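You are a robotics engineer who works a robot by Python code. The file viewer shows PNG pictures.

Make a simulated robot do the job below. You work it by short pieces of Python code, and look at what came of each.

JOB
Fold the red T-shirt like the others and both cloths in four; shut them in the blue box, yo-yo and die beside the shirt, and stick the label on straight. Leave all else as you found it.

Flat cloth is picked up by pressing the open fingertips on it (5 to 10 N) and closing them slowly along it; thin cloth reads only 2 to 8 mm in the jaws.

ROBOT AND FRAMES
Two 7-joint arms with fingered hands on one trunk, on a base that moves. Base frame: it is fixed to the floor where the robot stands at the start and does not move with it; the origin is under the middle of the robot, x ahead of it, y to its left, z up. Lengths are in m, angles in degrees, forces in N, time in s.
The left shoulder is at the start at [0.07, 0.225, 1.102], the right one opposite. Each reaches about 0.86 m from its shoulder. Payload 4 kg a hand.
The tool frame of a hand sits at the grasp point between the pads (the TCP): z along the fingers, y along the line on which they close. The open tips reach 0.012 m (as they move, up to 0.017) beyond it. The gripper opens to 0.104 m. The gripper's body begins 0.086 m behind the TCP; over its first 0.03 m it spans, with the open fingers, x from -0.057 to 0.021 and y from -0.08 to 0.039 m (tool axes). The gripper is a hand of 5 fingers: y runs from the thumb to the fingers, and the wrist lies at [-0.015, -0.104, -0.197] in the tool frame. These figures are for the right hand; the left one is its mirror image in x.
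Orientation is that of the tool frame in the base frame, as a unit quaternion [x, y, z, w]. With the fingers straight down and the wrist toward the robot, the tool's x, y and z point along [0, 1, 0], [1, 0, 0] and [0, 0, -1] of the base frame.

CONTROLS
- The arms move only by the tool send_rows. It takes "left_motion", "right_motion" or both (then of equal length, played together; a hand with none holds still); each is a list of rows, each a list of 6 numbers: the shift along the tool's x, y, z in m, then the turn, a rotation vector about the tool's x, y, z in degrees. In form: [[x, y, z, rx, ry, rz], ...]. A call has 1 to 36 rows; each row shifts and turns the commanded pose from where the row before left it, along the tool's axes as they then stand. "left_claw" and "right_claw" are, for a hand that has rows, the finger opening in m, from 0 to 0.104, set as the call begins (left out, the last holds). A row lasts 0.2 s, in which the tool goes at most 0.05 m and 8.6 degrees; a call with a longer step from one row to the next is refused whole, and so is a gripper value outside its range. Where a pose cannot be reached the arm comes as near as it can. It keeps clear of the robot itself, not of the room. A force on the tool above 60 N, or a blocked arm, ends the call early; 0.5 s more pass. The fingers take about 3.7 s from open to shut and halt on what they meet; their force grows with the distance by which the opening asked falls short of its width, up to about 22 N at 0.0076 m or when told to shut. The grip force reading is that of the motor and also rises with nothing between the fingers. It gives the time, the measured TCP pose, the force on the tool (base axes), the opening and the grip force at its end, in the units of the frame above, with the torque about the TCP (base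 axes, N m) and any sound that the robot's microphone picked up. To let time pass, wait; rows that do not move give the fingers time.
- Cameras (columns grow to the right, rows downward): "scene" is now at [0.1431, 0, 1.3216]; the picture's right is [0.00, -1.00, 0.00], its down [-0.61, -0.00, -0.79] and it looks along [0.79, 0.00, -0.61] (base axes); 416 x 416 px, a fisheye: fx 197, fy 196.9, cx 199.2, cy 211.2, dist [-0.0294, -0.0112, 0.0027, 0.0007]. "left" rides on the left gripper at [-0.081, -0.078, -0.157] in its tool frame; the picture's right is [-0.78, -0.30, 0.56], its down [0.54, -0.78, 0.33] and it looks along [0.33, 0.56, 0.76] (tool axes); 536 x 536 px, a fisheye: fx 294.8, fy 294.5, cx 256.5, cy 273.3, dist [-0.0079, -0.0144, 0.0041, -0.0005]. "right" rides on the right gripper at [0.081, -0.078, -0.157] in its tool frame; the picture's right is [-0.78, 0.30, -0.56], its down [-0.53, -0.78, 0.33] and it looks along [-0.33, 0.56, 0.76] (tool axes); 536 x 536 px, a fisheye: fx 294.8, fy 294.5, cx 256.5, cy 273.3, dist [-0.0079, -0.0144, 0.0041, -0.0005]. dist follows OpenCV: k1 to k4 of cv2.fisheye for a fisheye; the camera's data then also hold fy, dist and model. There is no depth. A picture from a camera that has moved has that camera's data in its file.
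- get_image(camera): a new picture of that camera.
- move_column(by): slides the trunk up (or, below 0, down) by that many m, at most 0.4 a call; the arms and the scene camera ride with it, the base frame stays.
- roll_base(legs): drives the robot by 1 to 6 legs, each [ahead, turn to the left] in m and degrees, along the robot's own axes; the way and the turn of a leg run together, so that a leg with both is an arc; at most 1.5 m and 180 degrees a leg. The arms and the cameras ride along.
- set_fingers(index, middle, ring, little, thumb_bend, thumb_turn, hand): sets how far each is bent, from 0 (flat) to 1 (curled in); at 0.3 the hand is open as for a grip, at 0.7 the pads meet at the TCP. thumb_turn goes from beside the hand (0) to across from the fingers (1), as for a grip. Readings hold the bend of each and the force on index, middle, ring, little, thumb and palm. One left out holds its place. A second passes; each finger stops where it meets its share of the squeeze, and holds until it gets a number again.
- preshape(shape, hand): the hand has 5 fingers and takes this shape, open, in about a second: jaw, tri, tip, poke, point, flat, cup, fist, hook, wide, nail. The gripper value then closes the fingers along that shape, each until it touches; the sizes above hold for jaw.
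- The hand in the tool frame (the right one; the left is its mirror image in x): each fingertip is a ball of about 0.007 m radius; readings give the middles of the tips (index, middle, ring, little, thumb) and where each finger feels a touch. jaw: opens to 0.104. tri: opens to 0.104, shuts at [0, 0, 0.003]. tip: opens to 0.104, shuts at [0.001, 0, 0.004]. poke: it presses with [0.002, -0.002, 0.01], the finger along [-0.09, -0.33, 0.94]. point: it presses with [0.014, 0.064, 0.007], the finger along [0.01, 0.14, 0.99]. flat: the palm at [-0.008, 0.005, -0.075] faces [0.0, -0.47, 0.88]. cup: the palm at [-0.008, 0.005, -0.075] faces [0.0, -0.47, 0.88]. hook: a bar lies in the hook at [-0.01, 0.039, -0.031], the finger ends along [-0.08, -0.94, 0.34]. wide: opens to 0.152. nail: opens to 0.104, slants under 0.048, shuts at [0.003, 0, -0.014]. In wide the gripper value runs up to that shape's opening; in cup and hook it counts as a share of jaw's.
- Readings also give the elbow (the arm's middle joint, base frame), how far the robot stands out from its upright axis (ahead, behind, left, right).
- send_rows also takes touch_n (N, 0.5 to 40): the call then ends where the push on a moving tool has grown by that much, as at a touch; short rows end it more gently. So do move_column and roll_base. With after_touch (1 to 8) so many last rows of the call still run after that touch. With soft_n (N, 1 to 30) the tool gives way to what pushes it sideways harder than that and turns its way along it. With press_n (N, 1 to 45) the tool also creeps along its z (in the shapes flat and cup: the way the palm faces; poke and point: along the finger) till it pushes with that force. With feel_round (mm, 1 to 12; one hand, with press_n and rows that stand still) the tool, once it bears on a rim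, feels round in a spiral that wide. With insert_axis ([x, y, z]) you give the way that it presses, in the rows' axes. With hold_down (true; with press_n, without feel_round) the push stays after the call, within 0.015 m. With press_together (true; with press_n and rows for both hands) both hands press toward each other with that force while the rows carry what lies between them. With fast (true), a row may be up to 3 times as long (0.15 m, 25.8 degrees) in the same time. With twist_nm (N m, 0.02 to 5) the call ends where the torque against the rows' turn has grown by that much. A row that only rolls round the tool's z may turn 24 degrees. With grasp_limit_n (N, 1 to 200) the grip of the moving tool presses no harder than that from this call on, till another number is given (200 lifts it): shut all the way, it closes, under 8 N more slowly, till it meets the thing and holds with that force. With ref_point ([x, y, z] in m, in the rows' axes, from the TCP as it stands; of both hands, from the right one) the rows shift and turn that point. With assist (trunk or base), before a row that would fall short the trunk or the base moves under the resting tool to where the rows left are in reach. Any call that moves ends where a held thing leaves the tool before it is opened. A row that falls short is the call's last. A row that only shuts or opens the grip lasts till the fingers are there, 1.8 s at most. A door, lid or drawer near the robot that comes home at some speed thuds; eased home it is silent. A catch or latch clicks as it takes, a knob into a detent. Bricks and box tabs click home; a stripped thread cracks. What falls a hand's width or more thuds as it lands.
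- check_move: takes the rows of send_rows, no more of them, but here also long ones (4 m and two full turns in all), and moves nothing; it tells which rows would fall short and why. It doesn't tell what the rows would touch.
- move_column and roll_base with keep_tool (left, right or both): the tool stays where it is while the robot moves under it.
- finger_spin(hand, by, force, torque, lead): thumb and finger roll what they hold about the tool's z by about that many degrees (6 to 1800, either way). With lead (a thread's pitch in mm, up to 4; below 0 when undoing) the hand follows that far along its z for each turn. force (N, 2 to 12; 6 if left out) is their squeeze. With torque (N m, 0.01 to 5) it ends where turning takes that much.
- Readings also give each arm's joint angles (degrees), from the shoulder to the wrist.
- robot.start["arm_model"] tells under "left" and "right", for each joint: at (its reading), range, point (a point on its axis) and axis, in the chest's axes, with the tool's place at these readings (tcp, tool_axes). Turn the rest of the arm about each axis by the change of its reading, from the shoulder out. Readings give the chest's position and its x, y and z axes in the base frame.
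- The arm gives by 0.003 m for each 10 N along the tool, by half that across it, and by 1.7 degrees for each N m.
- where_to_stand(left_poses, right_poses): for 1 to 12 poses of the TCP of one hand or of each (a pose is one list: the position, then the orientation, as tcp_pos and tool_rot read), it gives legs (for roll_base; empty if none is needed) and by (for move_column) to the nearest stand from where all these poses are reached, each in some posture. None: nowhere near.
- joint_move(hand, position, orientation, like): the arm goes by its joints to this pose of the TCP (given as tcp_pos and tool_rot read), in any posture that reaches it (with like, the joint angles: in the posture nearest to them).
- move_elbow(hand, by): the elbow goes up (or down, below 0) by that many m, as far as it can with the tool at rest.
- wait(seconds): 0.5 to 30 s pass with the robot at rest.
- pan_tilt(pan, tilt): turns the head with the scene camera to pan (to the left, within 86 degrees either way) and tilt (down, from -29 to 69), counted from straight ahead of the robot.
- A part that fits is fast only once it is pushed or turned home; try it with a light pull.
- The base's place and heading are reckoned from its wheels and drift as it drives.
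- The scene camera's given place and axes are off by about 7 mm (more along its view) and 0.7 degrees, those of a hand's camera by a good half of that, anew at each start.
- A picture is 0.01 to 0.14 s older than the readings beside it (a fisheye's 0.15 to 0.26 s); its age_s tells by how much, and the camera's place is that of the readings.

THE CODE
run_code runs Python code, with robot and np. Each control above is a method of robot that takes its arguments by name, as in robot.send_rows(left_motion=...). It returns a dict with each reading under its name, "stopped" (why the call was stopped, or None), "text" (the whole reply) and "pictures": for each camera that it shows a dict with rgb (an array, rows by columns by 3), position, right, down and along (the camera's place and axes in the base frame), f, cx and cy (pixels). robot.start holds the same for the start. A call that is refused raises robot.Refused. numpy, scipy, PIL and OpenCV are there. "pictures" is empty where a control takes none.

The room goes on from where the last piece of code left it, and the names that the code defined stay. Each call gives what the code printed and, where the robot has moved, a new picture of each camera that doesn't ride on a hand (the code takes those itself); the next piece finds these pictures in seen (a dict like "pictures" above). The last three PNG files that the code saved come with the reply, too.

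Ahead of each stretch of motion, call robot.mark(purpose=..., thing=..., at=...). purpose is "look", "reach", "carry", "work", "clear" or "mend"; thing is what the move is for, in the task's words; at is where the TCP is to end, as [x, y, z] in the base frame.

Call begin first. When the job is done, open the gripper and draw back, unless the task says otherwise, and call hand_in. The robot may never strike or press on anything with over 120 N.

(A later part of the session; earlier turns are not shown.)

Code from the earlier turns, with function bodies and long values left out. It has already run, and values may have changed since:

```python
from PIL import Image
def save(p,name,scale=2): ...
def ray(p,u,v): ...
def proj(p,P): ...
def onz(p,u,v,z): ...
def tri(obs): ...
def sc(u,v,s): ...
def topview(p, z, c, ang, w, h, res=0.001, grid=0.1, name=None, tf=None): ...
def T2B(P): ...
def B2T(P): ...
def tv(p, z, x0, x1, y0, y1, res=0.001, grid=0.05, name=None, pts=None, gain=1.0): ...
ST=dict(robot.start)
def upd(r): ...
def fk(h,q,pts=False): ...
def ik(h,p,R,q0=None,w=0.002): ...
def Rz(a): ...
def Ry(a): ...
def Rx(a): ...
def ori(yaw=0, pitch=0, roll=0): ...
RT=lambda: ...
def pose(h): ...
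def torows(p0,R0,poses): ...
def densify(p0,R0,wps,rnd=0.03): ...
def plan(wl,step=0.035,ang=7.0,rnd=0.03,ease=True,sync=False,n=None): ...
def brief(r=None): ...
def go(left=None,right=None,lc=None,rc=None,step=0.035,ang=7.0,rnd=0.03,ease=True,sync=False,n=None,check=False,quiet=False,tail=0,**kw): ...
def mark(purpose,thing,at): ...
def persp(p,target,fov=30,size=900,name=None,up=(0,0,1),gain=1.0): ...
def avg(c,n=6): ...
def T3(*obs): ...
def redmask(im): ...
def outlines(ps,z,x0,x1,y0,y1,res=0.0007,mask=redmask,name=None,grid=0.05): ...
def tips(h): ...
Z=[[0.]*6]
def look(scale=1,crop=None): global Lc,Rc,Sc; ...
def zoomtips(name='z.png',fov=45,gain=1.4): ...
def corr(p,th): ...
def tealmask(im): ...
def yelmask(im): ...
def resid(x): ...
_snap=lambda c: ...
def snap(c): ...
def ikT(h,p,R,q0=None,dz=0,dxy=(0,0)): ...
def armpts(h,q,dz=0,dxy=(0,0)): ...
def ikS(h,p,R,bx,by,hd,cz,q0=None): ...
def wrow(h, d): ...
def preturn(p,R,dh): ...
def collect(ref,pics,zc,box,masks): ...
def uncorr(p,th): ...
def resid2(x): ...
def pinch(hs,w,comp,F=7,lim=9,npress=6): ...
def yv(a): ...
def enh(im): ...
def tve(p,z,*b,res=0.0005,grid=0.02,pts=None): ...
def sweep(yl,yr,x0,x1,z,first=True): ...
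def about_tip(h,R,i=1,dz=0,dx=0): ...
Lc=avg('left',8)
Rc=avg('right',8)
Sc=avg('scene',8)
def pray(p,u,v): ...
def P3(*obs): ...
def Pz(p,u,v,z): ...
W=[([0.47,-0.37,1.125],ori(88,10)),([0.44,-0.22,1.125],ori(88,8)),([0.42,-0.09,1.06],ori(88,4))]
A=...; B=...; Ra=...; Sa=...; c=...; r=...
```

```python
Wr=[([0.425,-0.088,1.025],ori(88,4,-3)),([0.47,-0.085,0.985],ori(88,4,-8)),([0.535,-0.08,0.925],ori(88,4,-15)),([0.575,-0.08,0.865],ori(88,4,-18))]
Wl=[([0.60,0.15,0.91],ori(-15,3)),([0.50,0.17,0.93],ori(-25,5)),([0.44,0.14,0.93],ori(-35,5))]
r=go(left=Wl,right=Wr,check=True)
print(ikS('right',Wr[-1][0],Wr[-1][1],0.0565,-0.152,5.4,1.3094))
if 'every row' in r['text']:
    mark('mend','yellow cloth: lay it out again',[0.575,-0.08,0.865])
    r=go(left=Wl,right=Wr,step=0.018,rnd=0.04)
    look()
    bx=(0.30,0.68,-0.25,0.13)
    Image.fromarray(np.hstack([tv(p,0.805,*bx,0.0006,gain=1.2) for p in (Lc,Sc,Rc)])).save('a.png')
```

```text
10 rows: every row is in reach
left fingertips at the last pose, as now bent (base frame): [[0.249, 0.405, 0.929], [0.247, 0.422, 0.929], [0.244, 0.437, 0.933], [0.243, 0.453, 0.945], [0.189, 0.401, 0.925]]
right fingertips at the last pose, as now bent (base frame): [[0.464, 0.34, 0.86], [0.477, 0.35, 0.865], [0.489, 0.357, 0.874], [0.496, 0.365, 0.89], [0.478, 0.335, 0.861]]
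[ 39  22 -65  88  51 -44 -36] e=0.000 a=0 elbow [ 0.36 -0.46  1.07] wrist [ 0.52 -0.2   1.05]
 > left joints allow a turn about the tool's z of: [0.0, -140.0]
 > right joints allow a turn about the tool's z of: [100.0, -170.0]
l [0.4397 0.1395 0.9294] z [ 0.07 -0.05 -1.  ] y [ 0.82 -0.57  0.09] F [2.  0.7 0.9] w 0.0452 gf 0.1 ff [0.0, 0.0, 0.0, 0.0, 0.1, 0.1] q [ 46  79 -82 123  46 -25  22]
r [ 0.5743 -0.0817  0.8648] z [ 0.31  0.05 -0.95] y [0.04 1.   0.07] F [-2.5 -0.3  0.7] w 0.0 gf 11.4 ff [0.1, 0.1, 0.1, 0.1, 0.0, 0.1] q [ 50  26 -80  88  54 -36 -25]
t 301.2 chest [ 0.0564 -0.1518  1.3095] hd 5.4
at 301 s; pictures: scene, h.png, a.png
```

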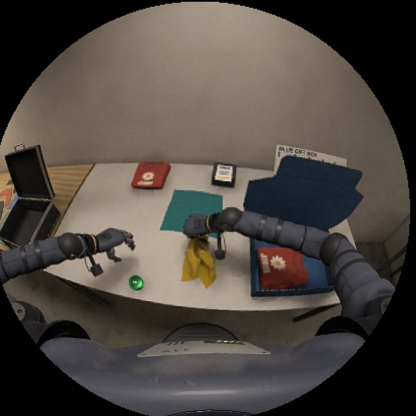

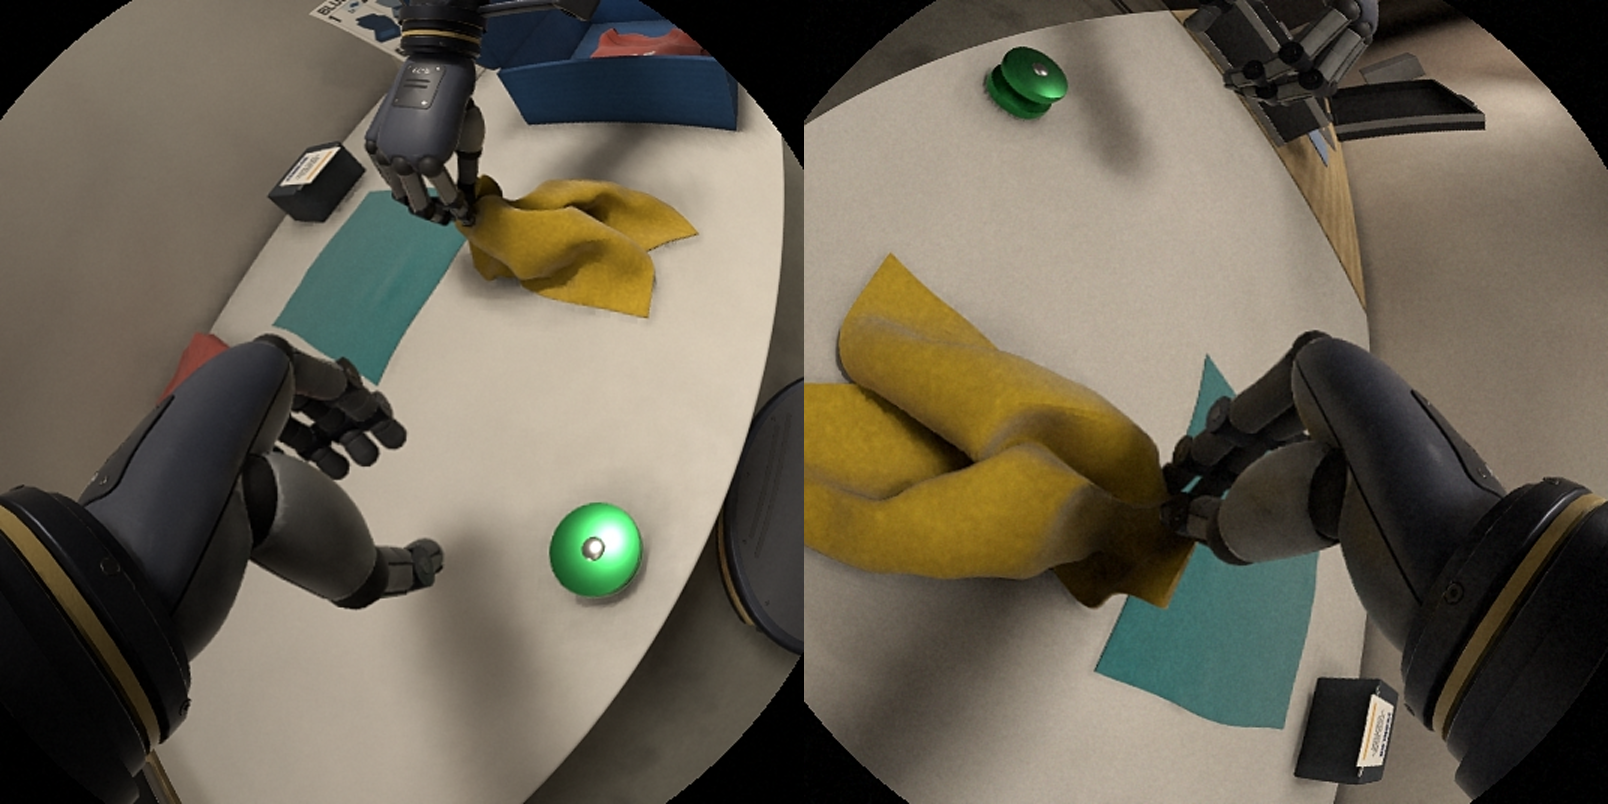

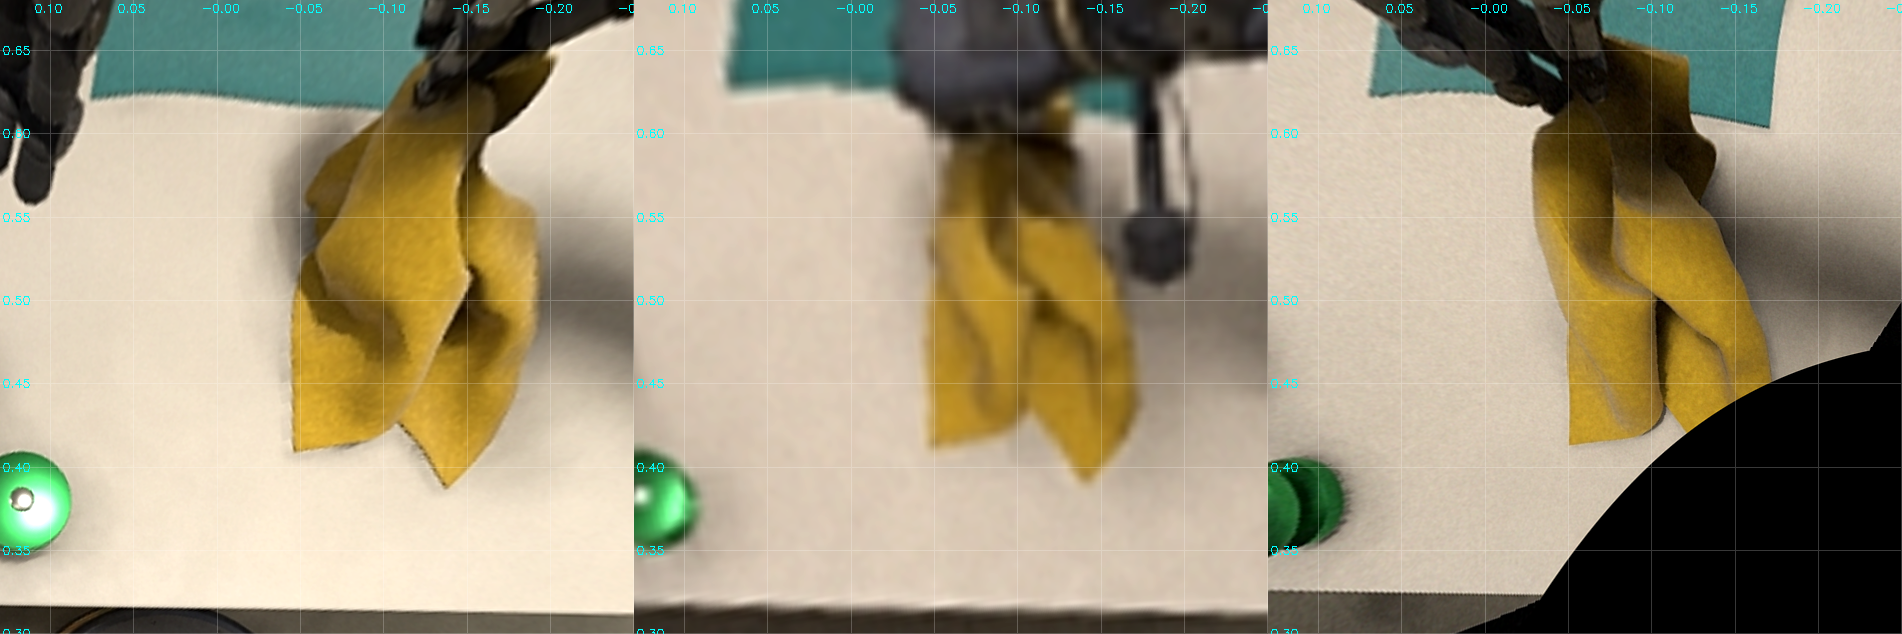

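```python
La=avg('left',5); Sa=avg('scene',6); Ra=avg('right',4)
c=[0.48,-0.11,0.81]
A=persp(La,c,40,1000,gain=1.2); B=persp(Sa,c,22,1000,gain=1.2); C=persp(Ra,[0.48,-0.11,0.81],62,1000,gain=1.5)
Image.fromarray(np.hstack([A['rgb'],B['rgb']])).save('z.png')
Image.fromarray(np.hstack([enh(A['rgb']),C['rgb']])).save('a.png')
```

```text
at 301 s; pictures: z.png, a.png
```

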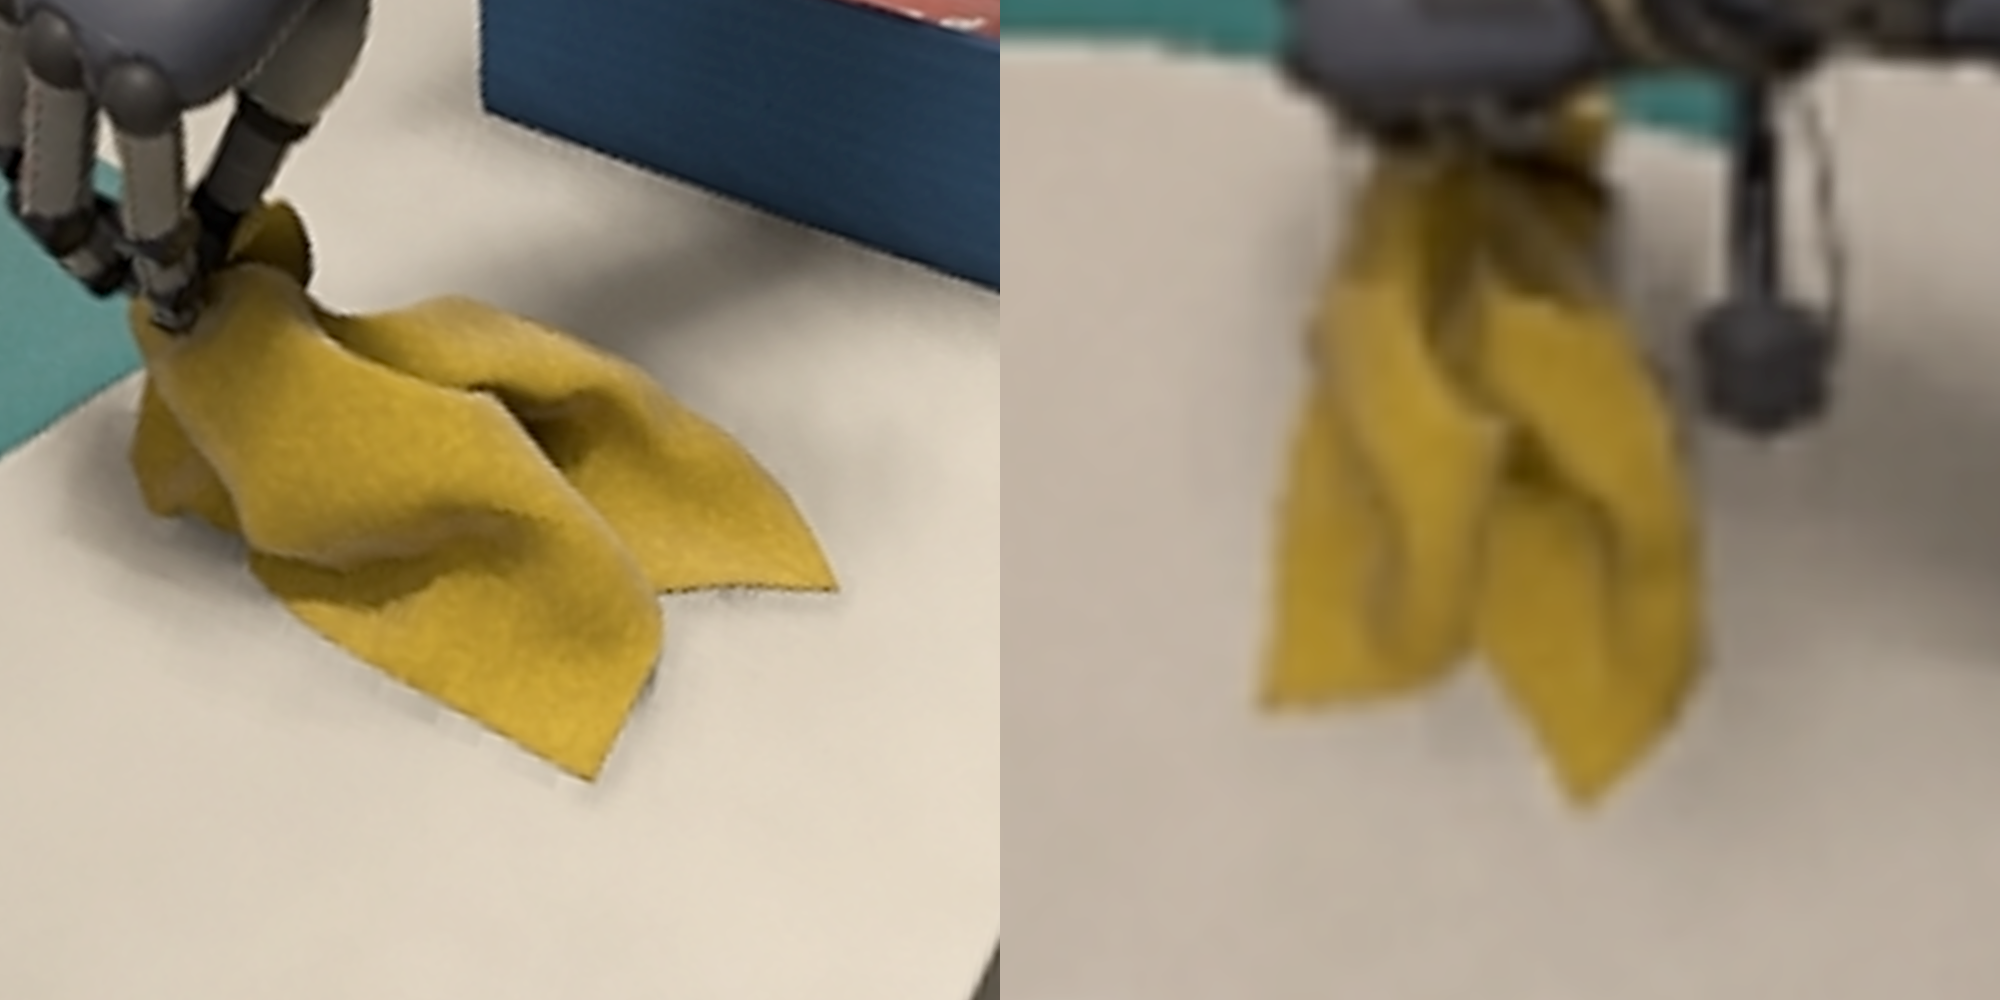

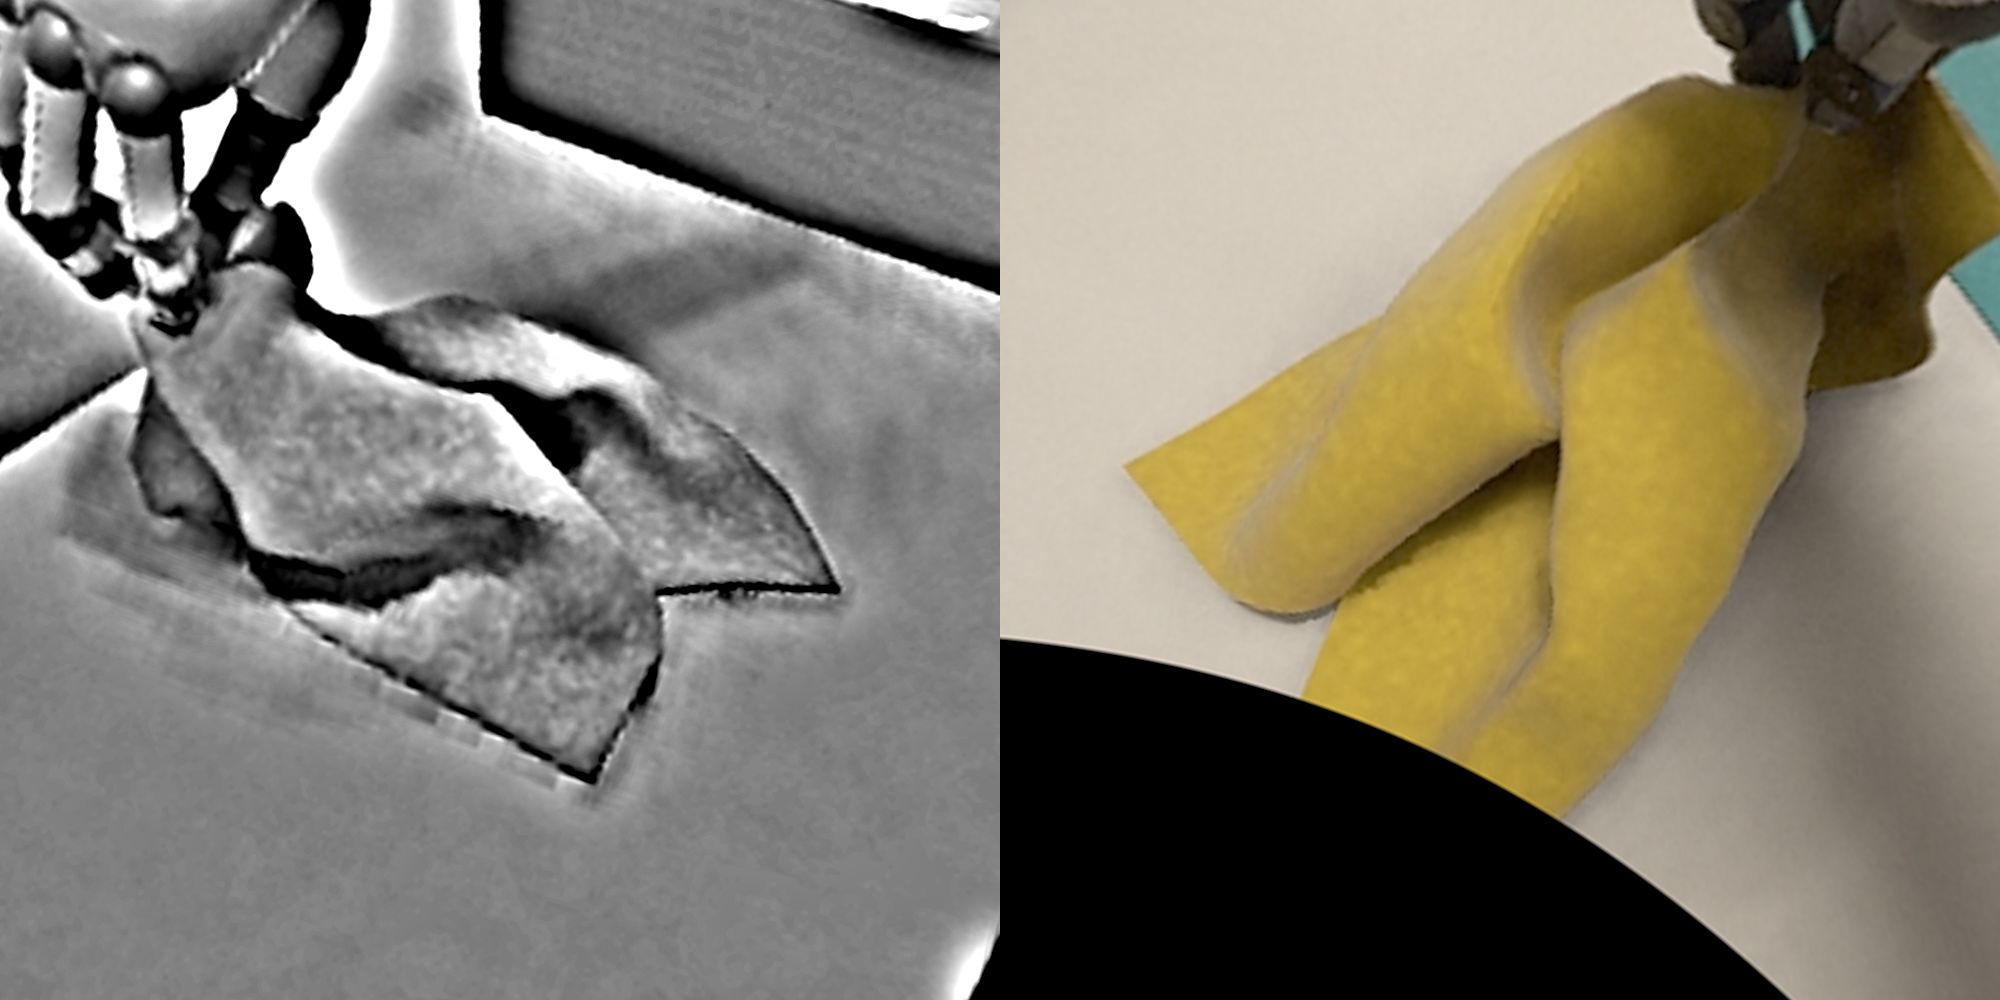

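```python
pr,Rr=pose('right')
Wr=[(pr+[0,0,0.0005],None),([0.565,-0.10,0.92],ori(80,4,-12)),([0.50,-0.19,0.95],ori(55,4)),([0.44,-0.225,0.94],ori(40,4))]
Wl=[([0.435,0.10,0.915],ori(-27,4)),([0.433,0.05,0.89],ori(-18,3)),([0.434,-0.04,0.855],ori(-5,3)),([0.435,-0.066,0.826],ori(-2,3))]
r=go(left=Wl,right=Wr,check=True)
print(ikS('left',Wl[-1][0],Wl[-1][1],0.0565,-0.152,5.4,1.3094)); print(ikS('right',Wr[-1][0],Wr[-1][1],0.0565,-0.152,5.4,1.3094))
if 'every row' in r['text']:
    mark('mend','yellow cloth: take its near corners',[0.435,-0.066,0.815])
    upd(robot.send_rows(right_motion=Z*3,right_claw=0.045))
    r=go(left=Wl,right=Wr,step=0.025,rnd=0.03)
    look(); zoomtips()
    bx=(0.32,0.68,-0.25,0.08)
    Image.fromarray(np.hstack([tv(p,0.805,*bx,0.00055,gain=1.2,pts=tips('left')[[0,1,4]]) for p in (Lc,Sc,Rc)])).save('a.png')
```

```text
10 rows: every row is in reach
left fingertips at the last pose, as now bent (base frame): [[0.384, 0.27, 0.824], [0.373, 0.283, 0.824], [0.362, 0.295, 0.828], [0.353, 0.308, 0.84], [0.335, 0.234, 0.821]]
right fingertips at the last pose, as now bent (base frame): [[0.467, 0.148, 0.937], [0.484, 0.145, 0.937], [0.5, 0.141, 0.941], [0.515, 0.141, 0.953], [0.473, 0.134, 0.936]]
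[  2  22 -52 114 -15 -71  52] e=0.000 a=0 elbow [0.12 0.19 1.  ] wrist [ 0.32 -0.05  1.02]
[ 25  52 -62 135  20 -62  41] e=0.000 a=0 elbow [ 0.27 -0.61  1.12] wrist [ 0.36 -0.31  1.13]
 > left joints allow a turn about the tool's z of: [80.0, -80.0]
 > right joints allow a turn about the tool's z of: [90.0, -270.0]
l [ 0.4345 -0.0655  0.8252] z [ 0.05  0.   -1.  ] y [ 1.   -0.04  0.05] F [1.5 0.1 1.4] w 0.0452 gf 0.1 ff [0.0, 0.1, 0.0, 0.0, 0.0, 0.1] q [ 26  31 -80 114  -8 -76  76]
r [ 0.4401 -0.2253  0.9409] z [ 0.06  0.04 -1.  ] y [0.76 0.64 0.07] F [-0.5  0.3  0.3] w 0.0447 gf 0.1 ff [0.0, 0.1, 0.0, 0.1, 0.0, 0.0] q [ 26  53 -63 135  19 -62  42]
t 305.7 chest [ 0.0565 -0.1518  1.3092] hd 5.4
at 306 s; pictures: scene, h.png, z.png, a.png
```

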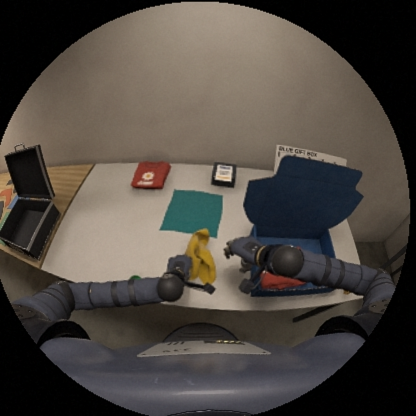

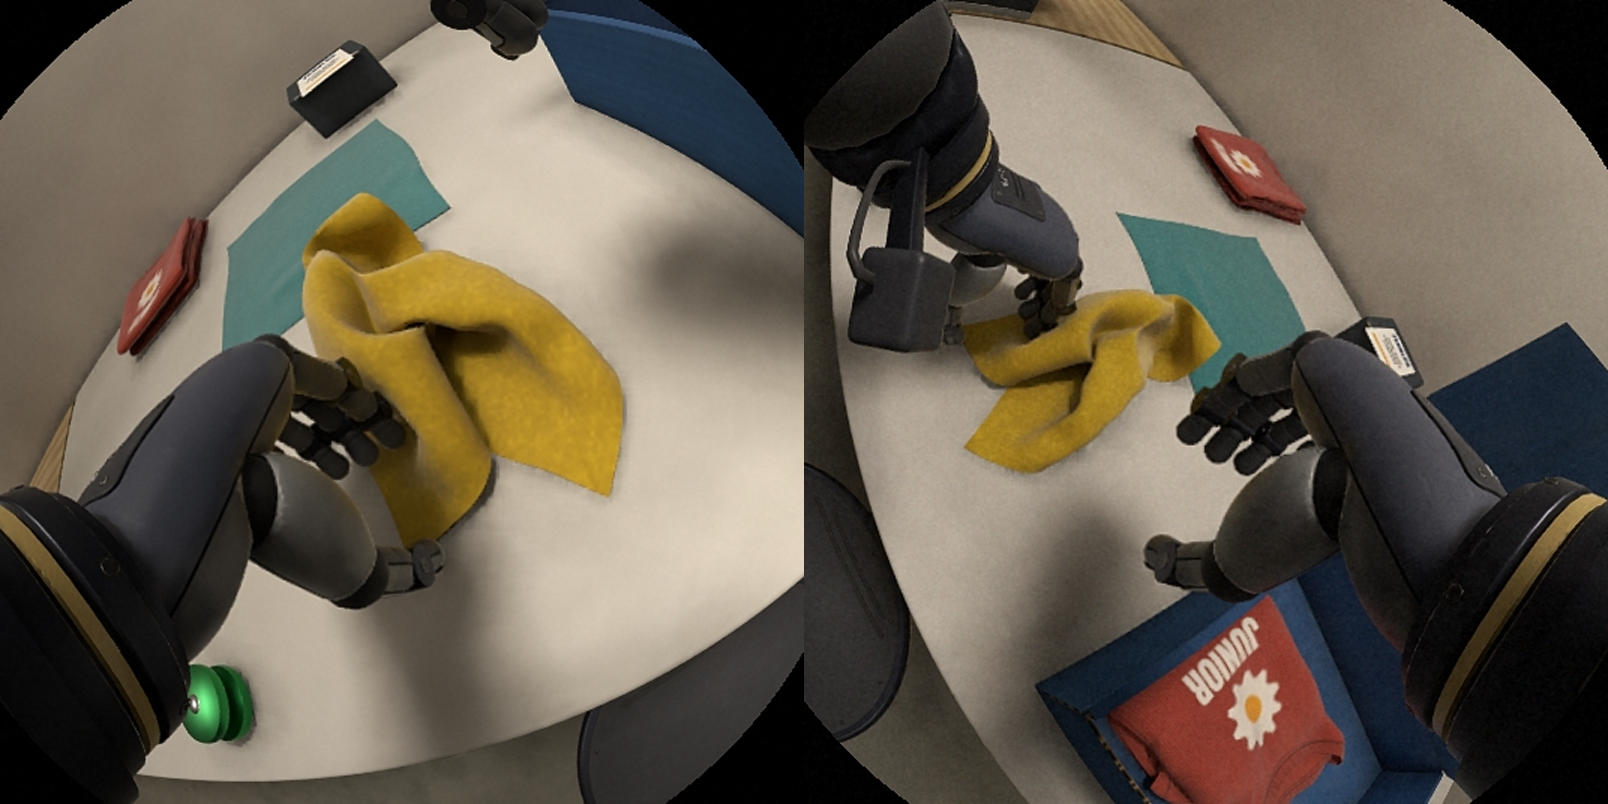

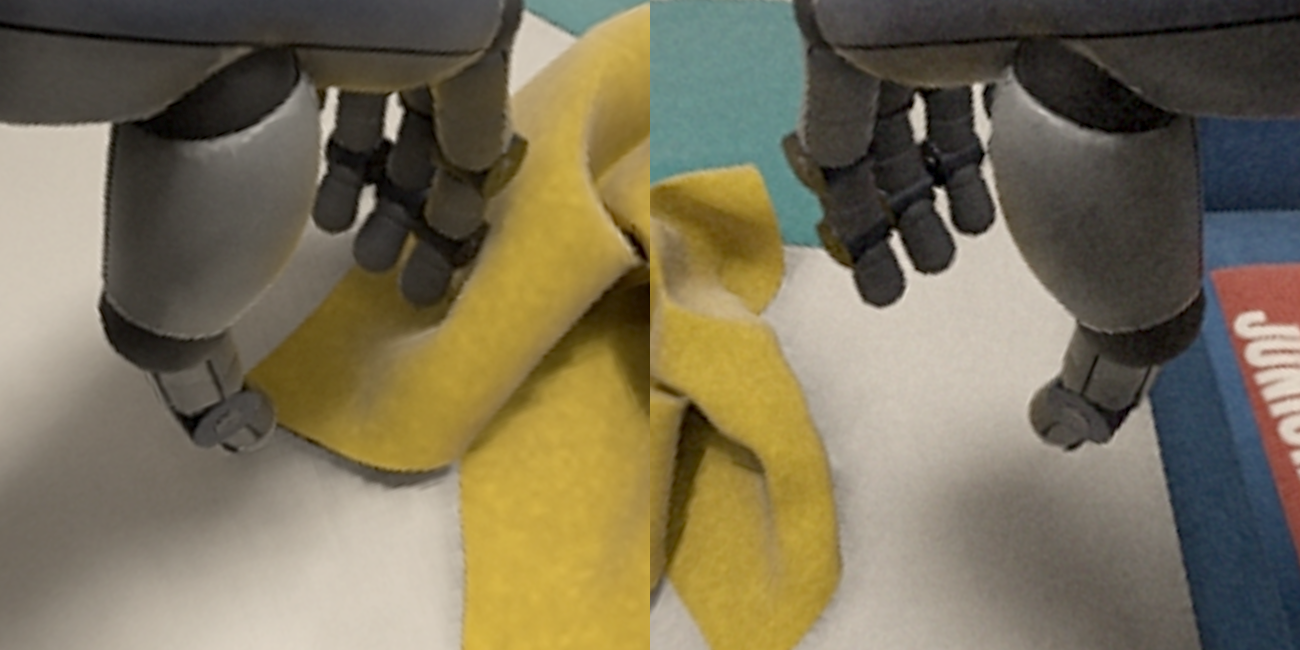

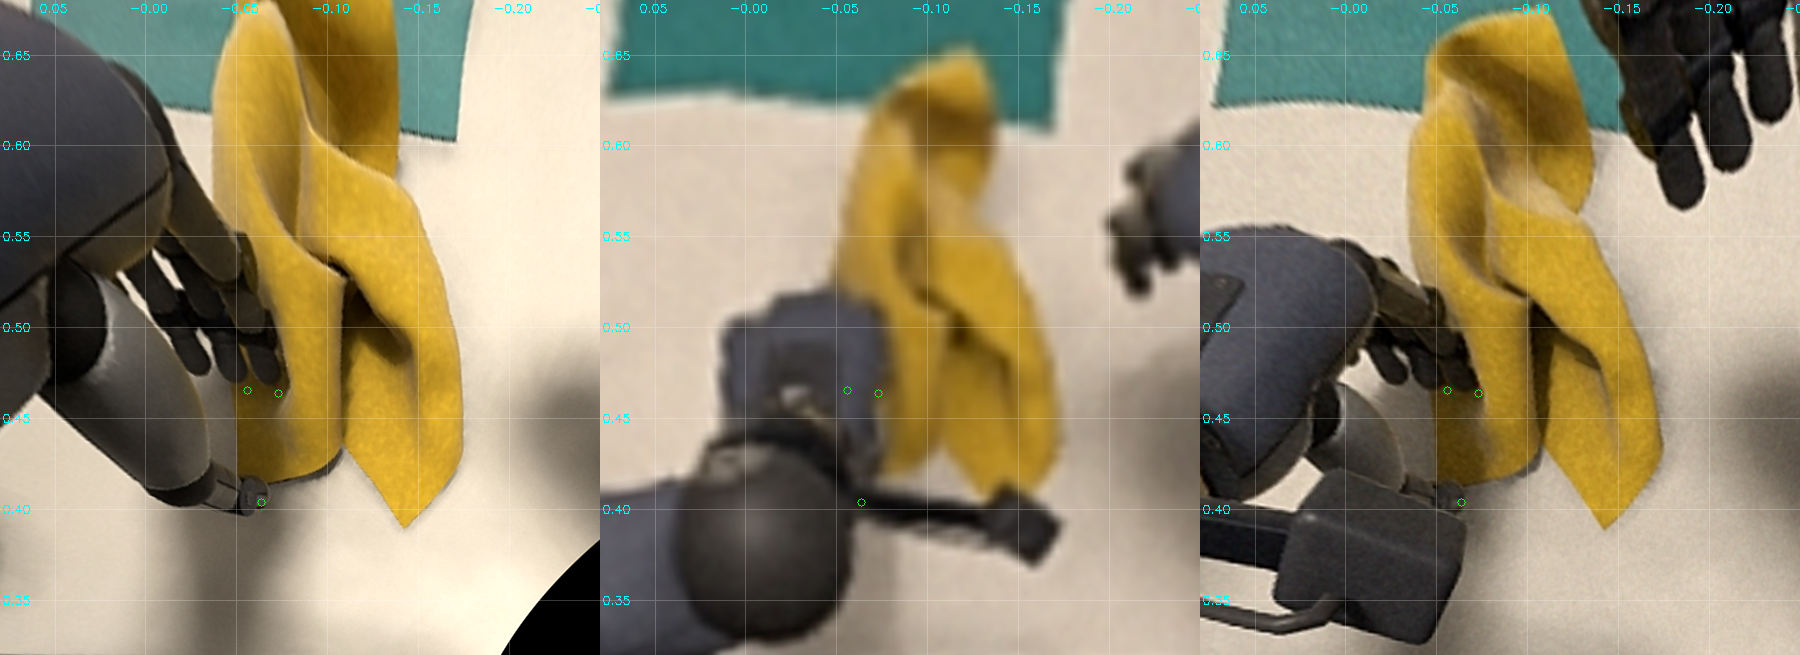

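```python
pinch(['left'],0.045,{'left':[0.014,0,0]},F=7,lim=11,npress=8)
look(); zoomtips()
```

```text
left pressed [ 0.4349 -0.0657  0.8154] [0.3, 0.3, 3.1] [[0.4641, -0.0734, 0.8135], [0.4654, -0.0564, 0.8134], [0.404, -0.0642, 0.811]]
 > left_mean force: [-0.32, -1.97, 6.85]
 > left_touch: [-, -, -, -, [-0.0027, -0.0145, 0.0129]]
 > right_mean force: [-0.64, -0.01, 0.59]
 > left joints allow a turn about the tool's z of: [80.0, -80.0]
l [ 0.4486 -0.0659  0.8136] z [ 0.05 -0.   -1.  ] y [ 1.   -0.04  0.05] F [-1.7 -1.1  6.9] w 0.0 gf 10.9 ff [0.0, 0.1, 0.0, 0.1, 4.2, 0.1] q [ 26  30 -79 110  -8 -73  76]
r [ 0.4397 -0.2253  0.941 ] z [ 0.06  0.04 -1.  ] y [0.76 0.64 0.07] F [-0.4  0.6  0.5] w 0.0447 gf 0.1 ff [0.0, 0.0, 0.1, 0.1, 0.0, 0.0] q [ 26  53 -63 135  20 -62  42]
t 310.6 chest [ 0.0556 -0.1521  1.3092] hd 5.4
left [[-0.0078, 0.0037, 0.0041], [0.0103, 0.003, 0.0048], [0.0004, -0.011, 0.0038]]
at 311 s; pictures: scene, h.png, z.png
```

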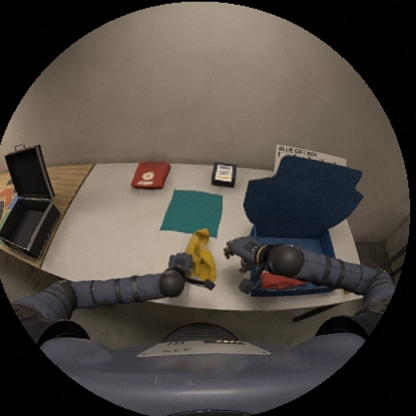

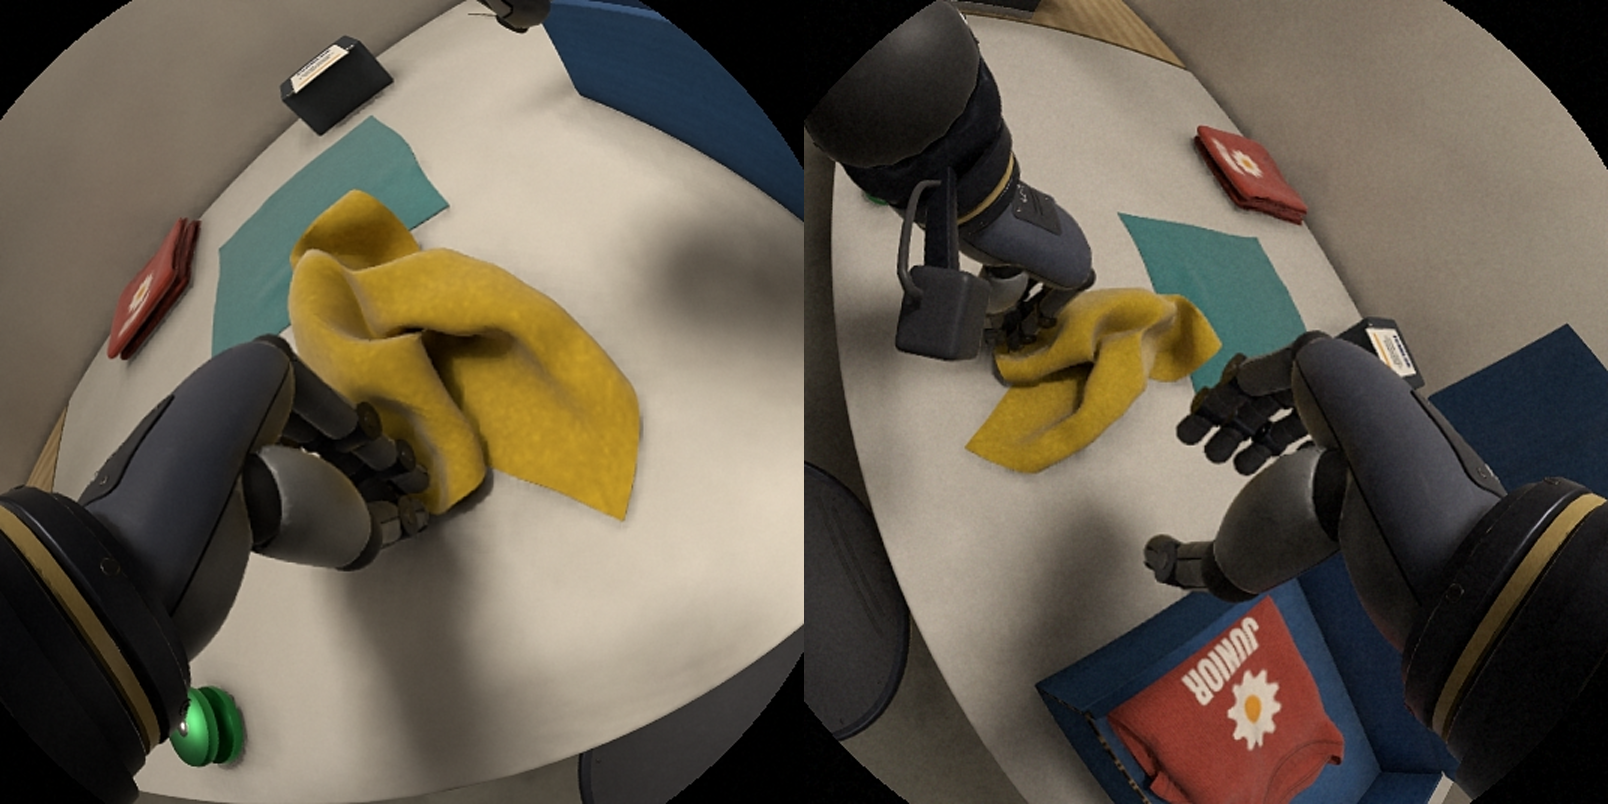

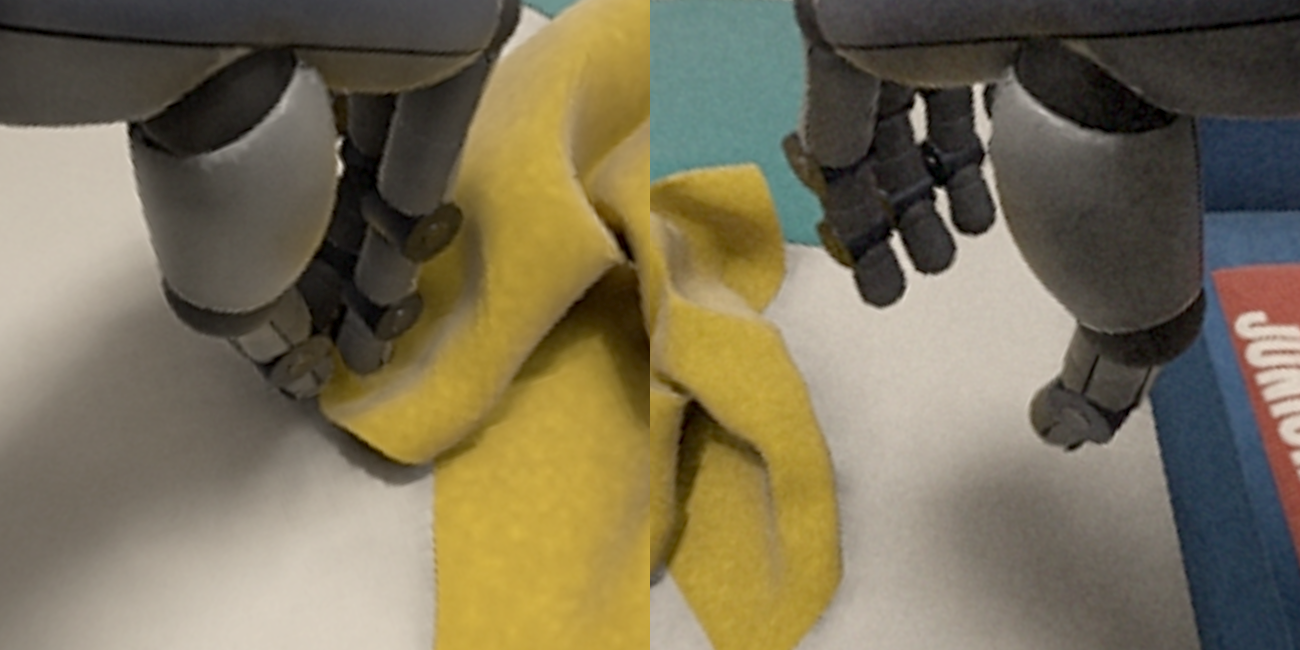

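```python
pl,Rl=pose('left')
Wl=[(pl+[-0.003,0.02,0.03],None),([0.435,0.045,0.86],ori(-8,3))]
Wr=[([0.43,-0.215,0.92],ori(28,4)),([0.42,-0.195,0.895],ori(12,4))]
r=go(left=Wl,right=Wr,check=True)
if 'every row' in r['text']:
    r=go(left=Wl,right=Wr,step=0.02,rnd=0.02)
    look(); zoomtips()
    bx=(0.32,0.68,-0.25,0.08)
    Image.fromarray(np.hstack([tv(p,0.805,*bx,0.00055,gain=1.2) for p in (Lc,Sc,Rc)])).save('a.png')
```

```text
7 rows: every row is in reach
left fingertips at the last pose, as now bent (base frame): [[0.289, 0.33, 0.854], [0.277, 0.346, 0.853], [0.265, 0.357, 0.858], [0.257, 0.37, 0.87], [0.273, 0.329, 0.854]]
right fingertips at the last pose, as now bent (base frame): [[0.449, 0.18, 0.892], [0.463, 0.17, 0.892], [0.477, 0.161, 0.896], [0.49, 0.154, 0.908], [0.421, 0.127, 0.889]]
 > left joints allow a turn about the tool's z of: [60.0, -100.0]
 > right joints allow a turn about the tool's z of: [70.0, -300.0]
l [0.4351 0.0459 0.8589] z [ 0.05 -0.   -1.  ] y [ 0.99 -0.13  0.05] F [ 1.4 -0.5  1. ] w 0.0 gf 10.7 ff [0.1, 0.0, 0.1, 0.0, 0.0, 0.0] q [ 28  54 -76 123   2 -61  71]
r [ 0.4199 -0.1947  0.8941] z [ 0.07  0.02 -1.  ] y [0.98 0.21 0.07] F [-0.1  0.4  0.4] w 0.0447 gf 0.0 ff [0.0, 0.0, 0.0, 0.1, 0.0, 0.1] q [ 14  35 -65 130 -10 -84  65]
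t 312.9 chest [ 0.0565 -0.1521  1.3094] hd 5.4
at 313 s; pictures: scene, h.png, z.png, a.png
```

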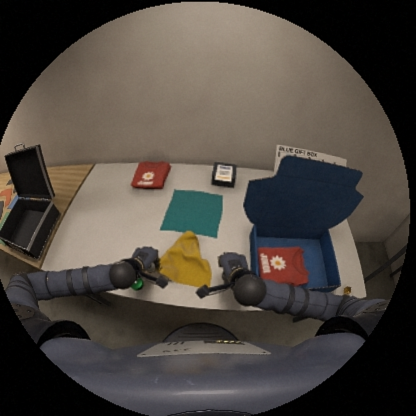

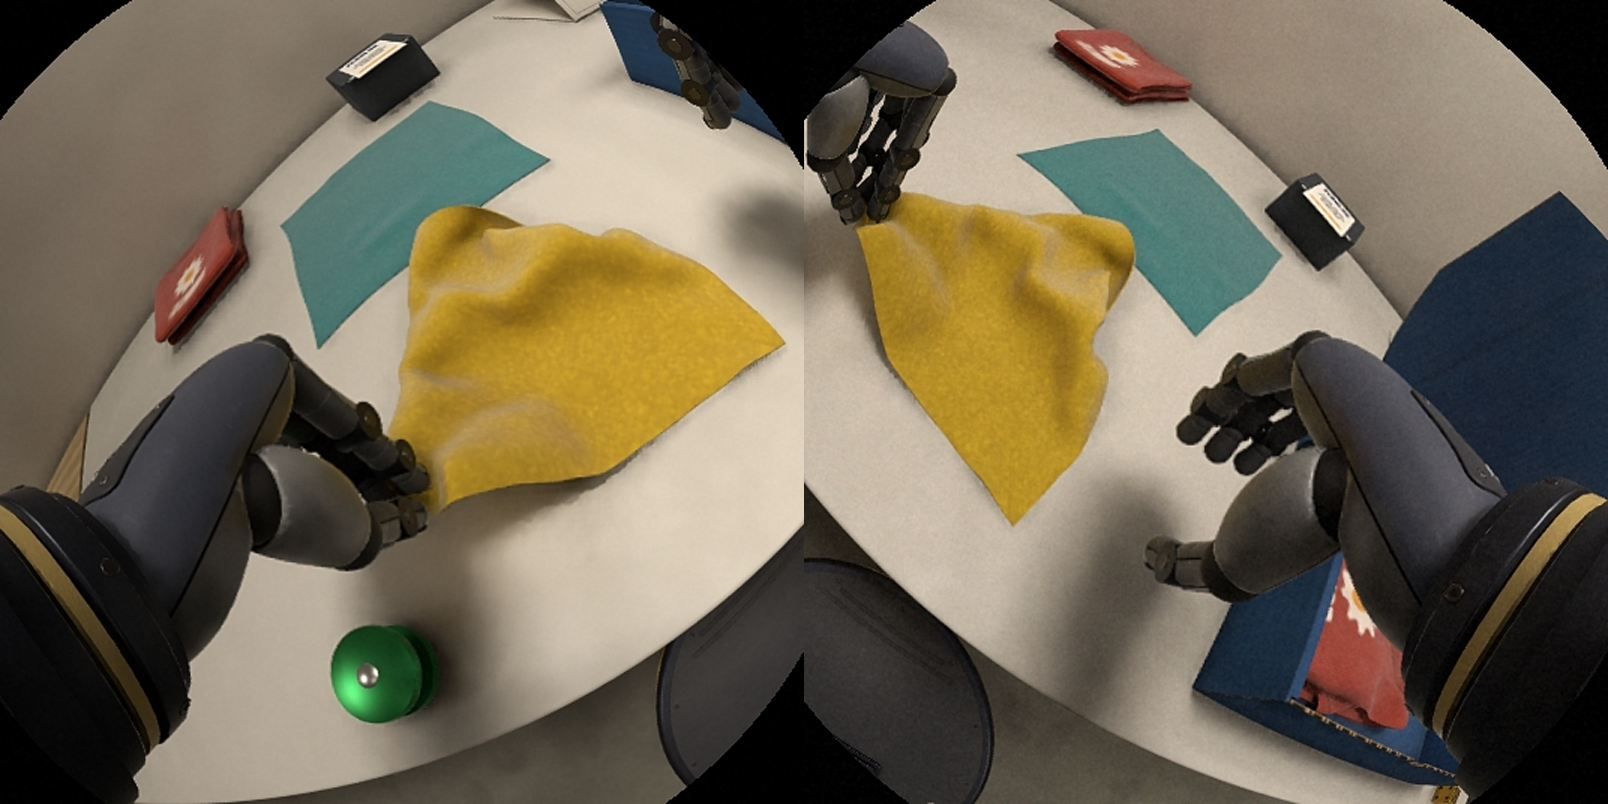

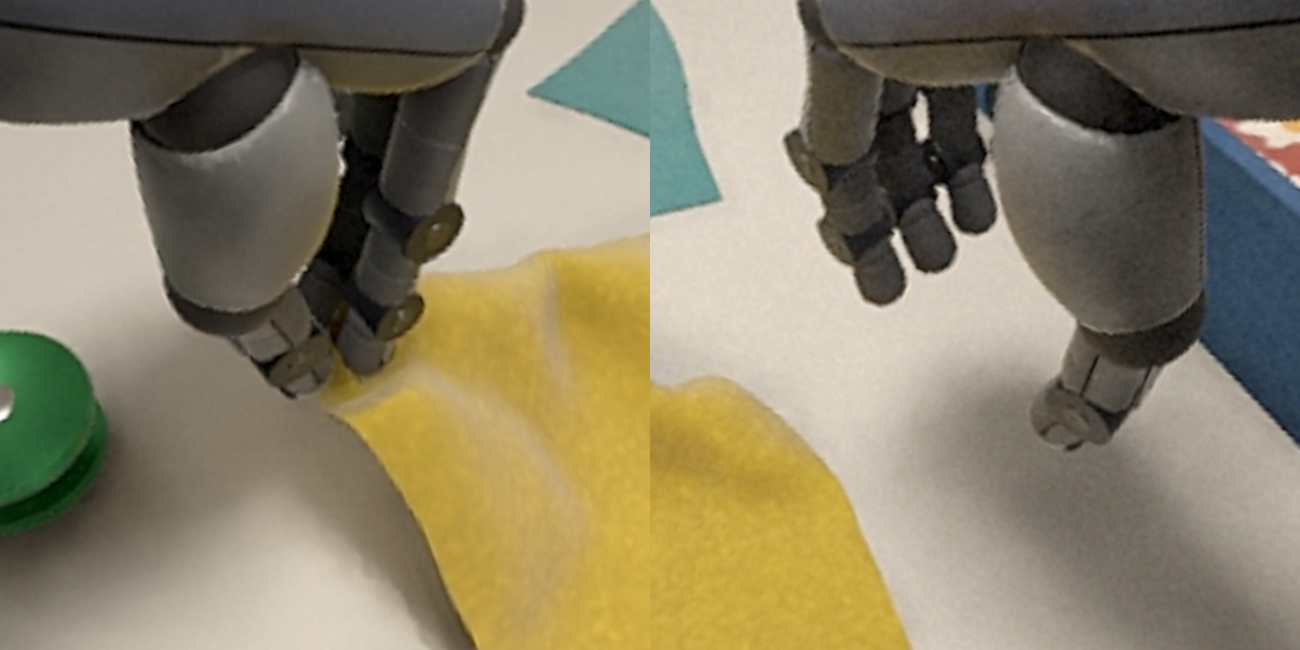

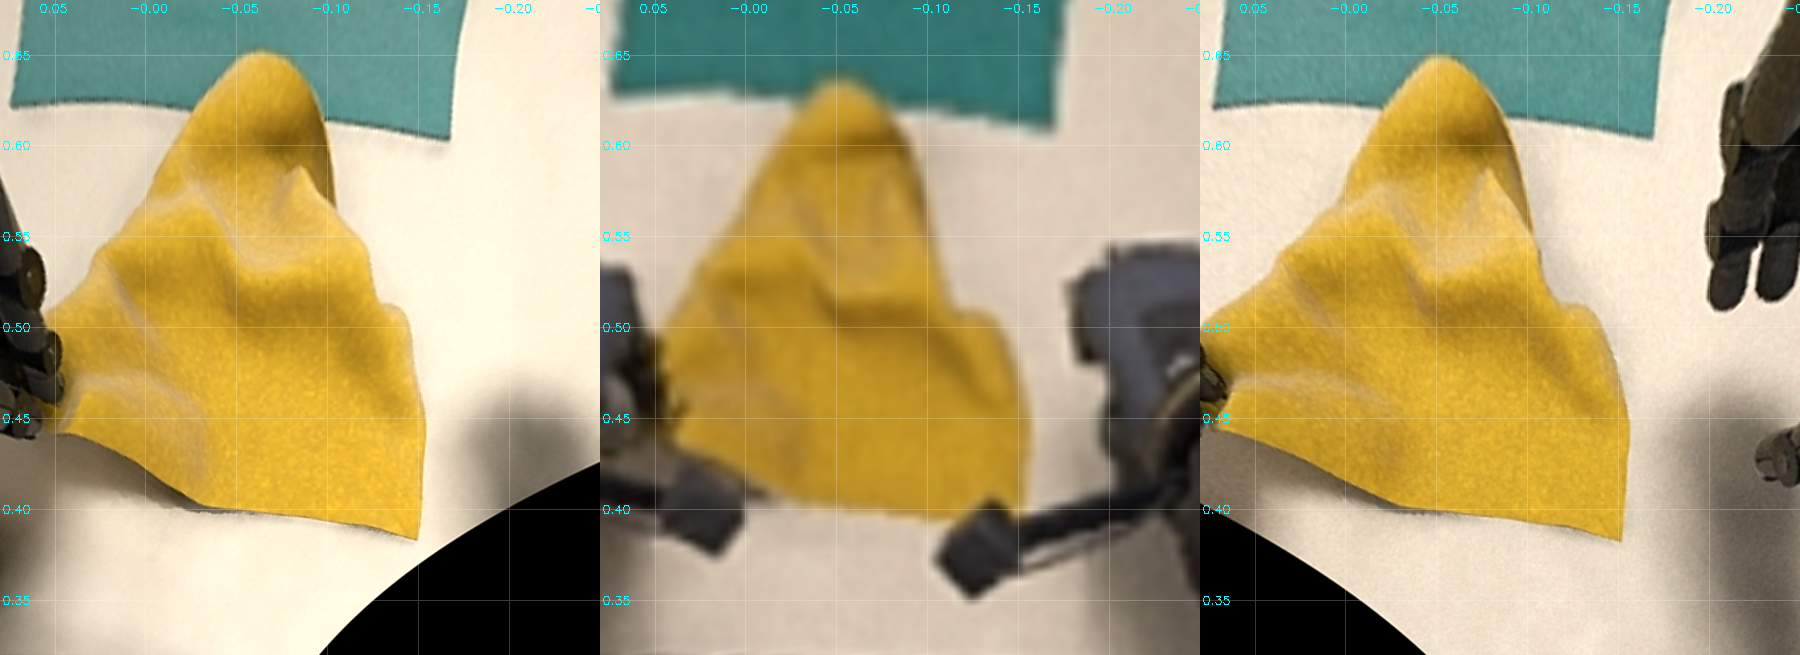

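```python
Wl=[([0.432,0.055,0.86],ori(-20,3))]
Wr=[([0.411,-0.15,0.86],ori(7,3)),([0.408,-0.133,0.824],ori(5,3))]
r=go(left=Wl,right=Wr,check=True)
if 'every row' in r['text']:
    r=go(left=Wl,right=Wr,step=0.02,rnd=0.02)
    look()
    bx=(0.33,0.50,-0.22,-0.05)
    im=np.hstack([tv(p,0.803,*bx,0.0003,grid=0.02,gain=1.2,pts=tips('right')[[0,1,4]]) for p in (Lc,Rc)]); Image.fromarray(im).save('a.png')
    print(tips('right'))
```

```text
5 rows: every row is in reach
left fingertips at the last pose, as now bent (base frame): [[0.279, 0.333, 0.855], [0.271, 0.351, 0.854], [0.262, 0.364, 0.859], [0.257, 0.379, 0.871], [0.263, 0.335, 0.855]]
right fingertips at the last pose, as now bent (base frame): [[0.401, 0.215, 0.822], [0.414, 0.202, 0.822], [0.426, 0.192, 0.826], [0.438, 0.184, 0.838], [0.367, 0.165, 0.82]]
 > left joints allow a turn about the tool's z of: [40.0, -110.0]
 > right joints allow a turn about the tool's z of: [60.0, -290.0]
l [0.4321 0.0554 0.8594] z [ 0.05 -0.02 -1.  ] y [ 0.94 -0.35  0.05] F [-0.1 -1.6  1.2] w 0.0 gf 10.6 ff [0.1, 0.1, 0.1, 0.0, 0.1, 0.0] q [ 31  59 -78 122   8 -47  60]
r [ 0.4083 -0.1335  0.8242] z [ 0.05  0.   -1.  ] y [0.99 0.09 0.05] F [-0.1 -0.1  0.6] w 0.0447 gf 0.0 ff [0.1, 0.0, 0.0, 0.0, 0.0, 0.1] q [ 11  20 -70 112 -21 -84  72]
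t 314.8 chest [ 0.0564 -0.1518  1.3093] hd 5.4
[[ 0.4381 -0.1234  0.8217]
 [ 0.4383 -0.1416  0.8219]
 [ 0.4408 -0.1581  0.8255]
 [ 0.4436 -0.1726  0.8375]
 [ 0.379  -0.1368  0.8195]]
at 315 s; pictures: scene, h.png, a.png
```

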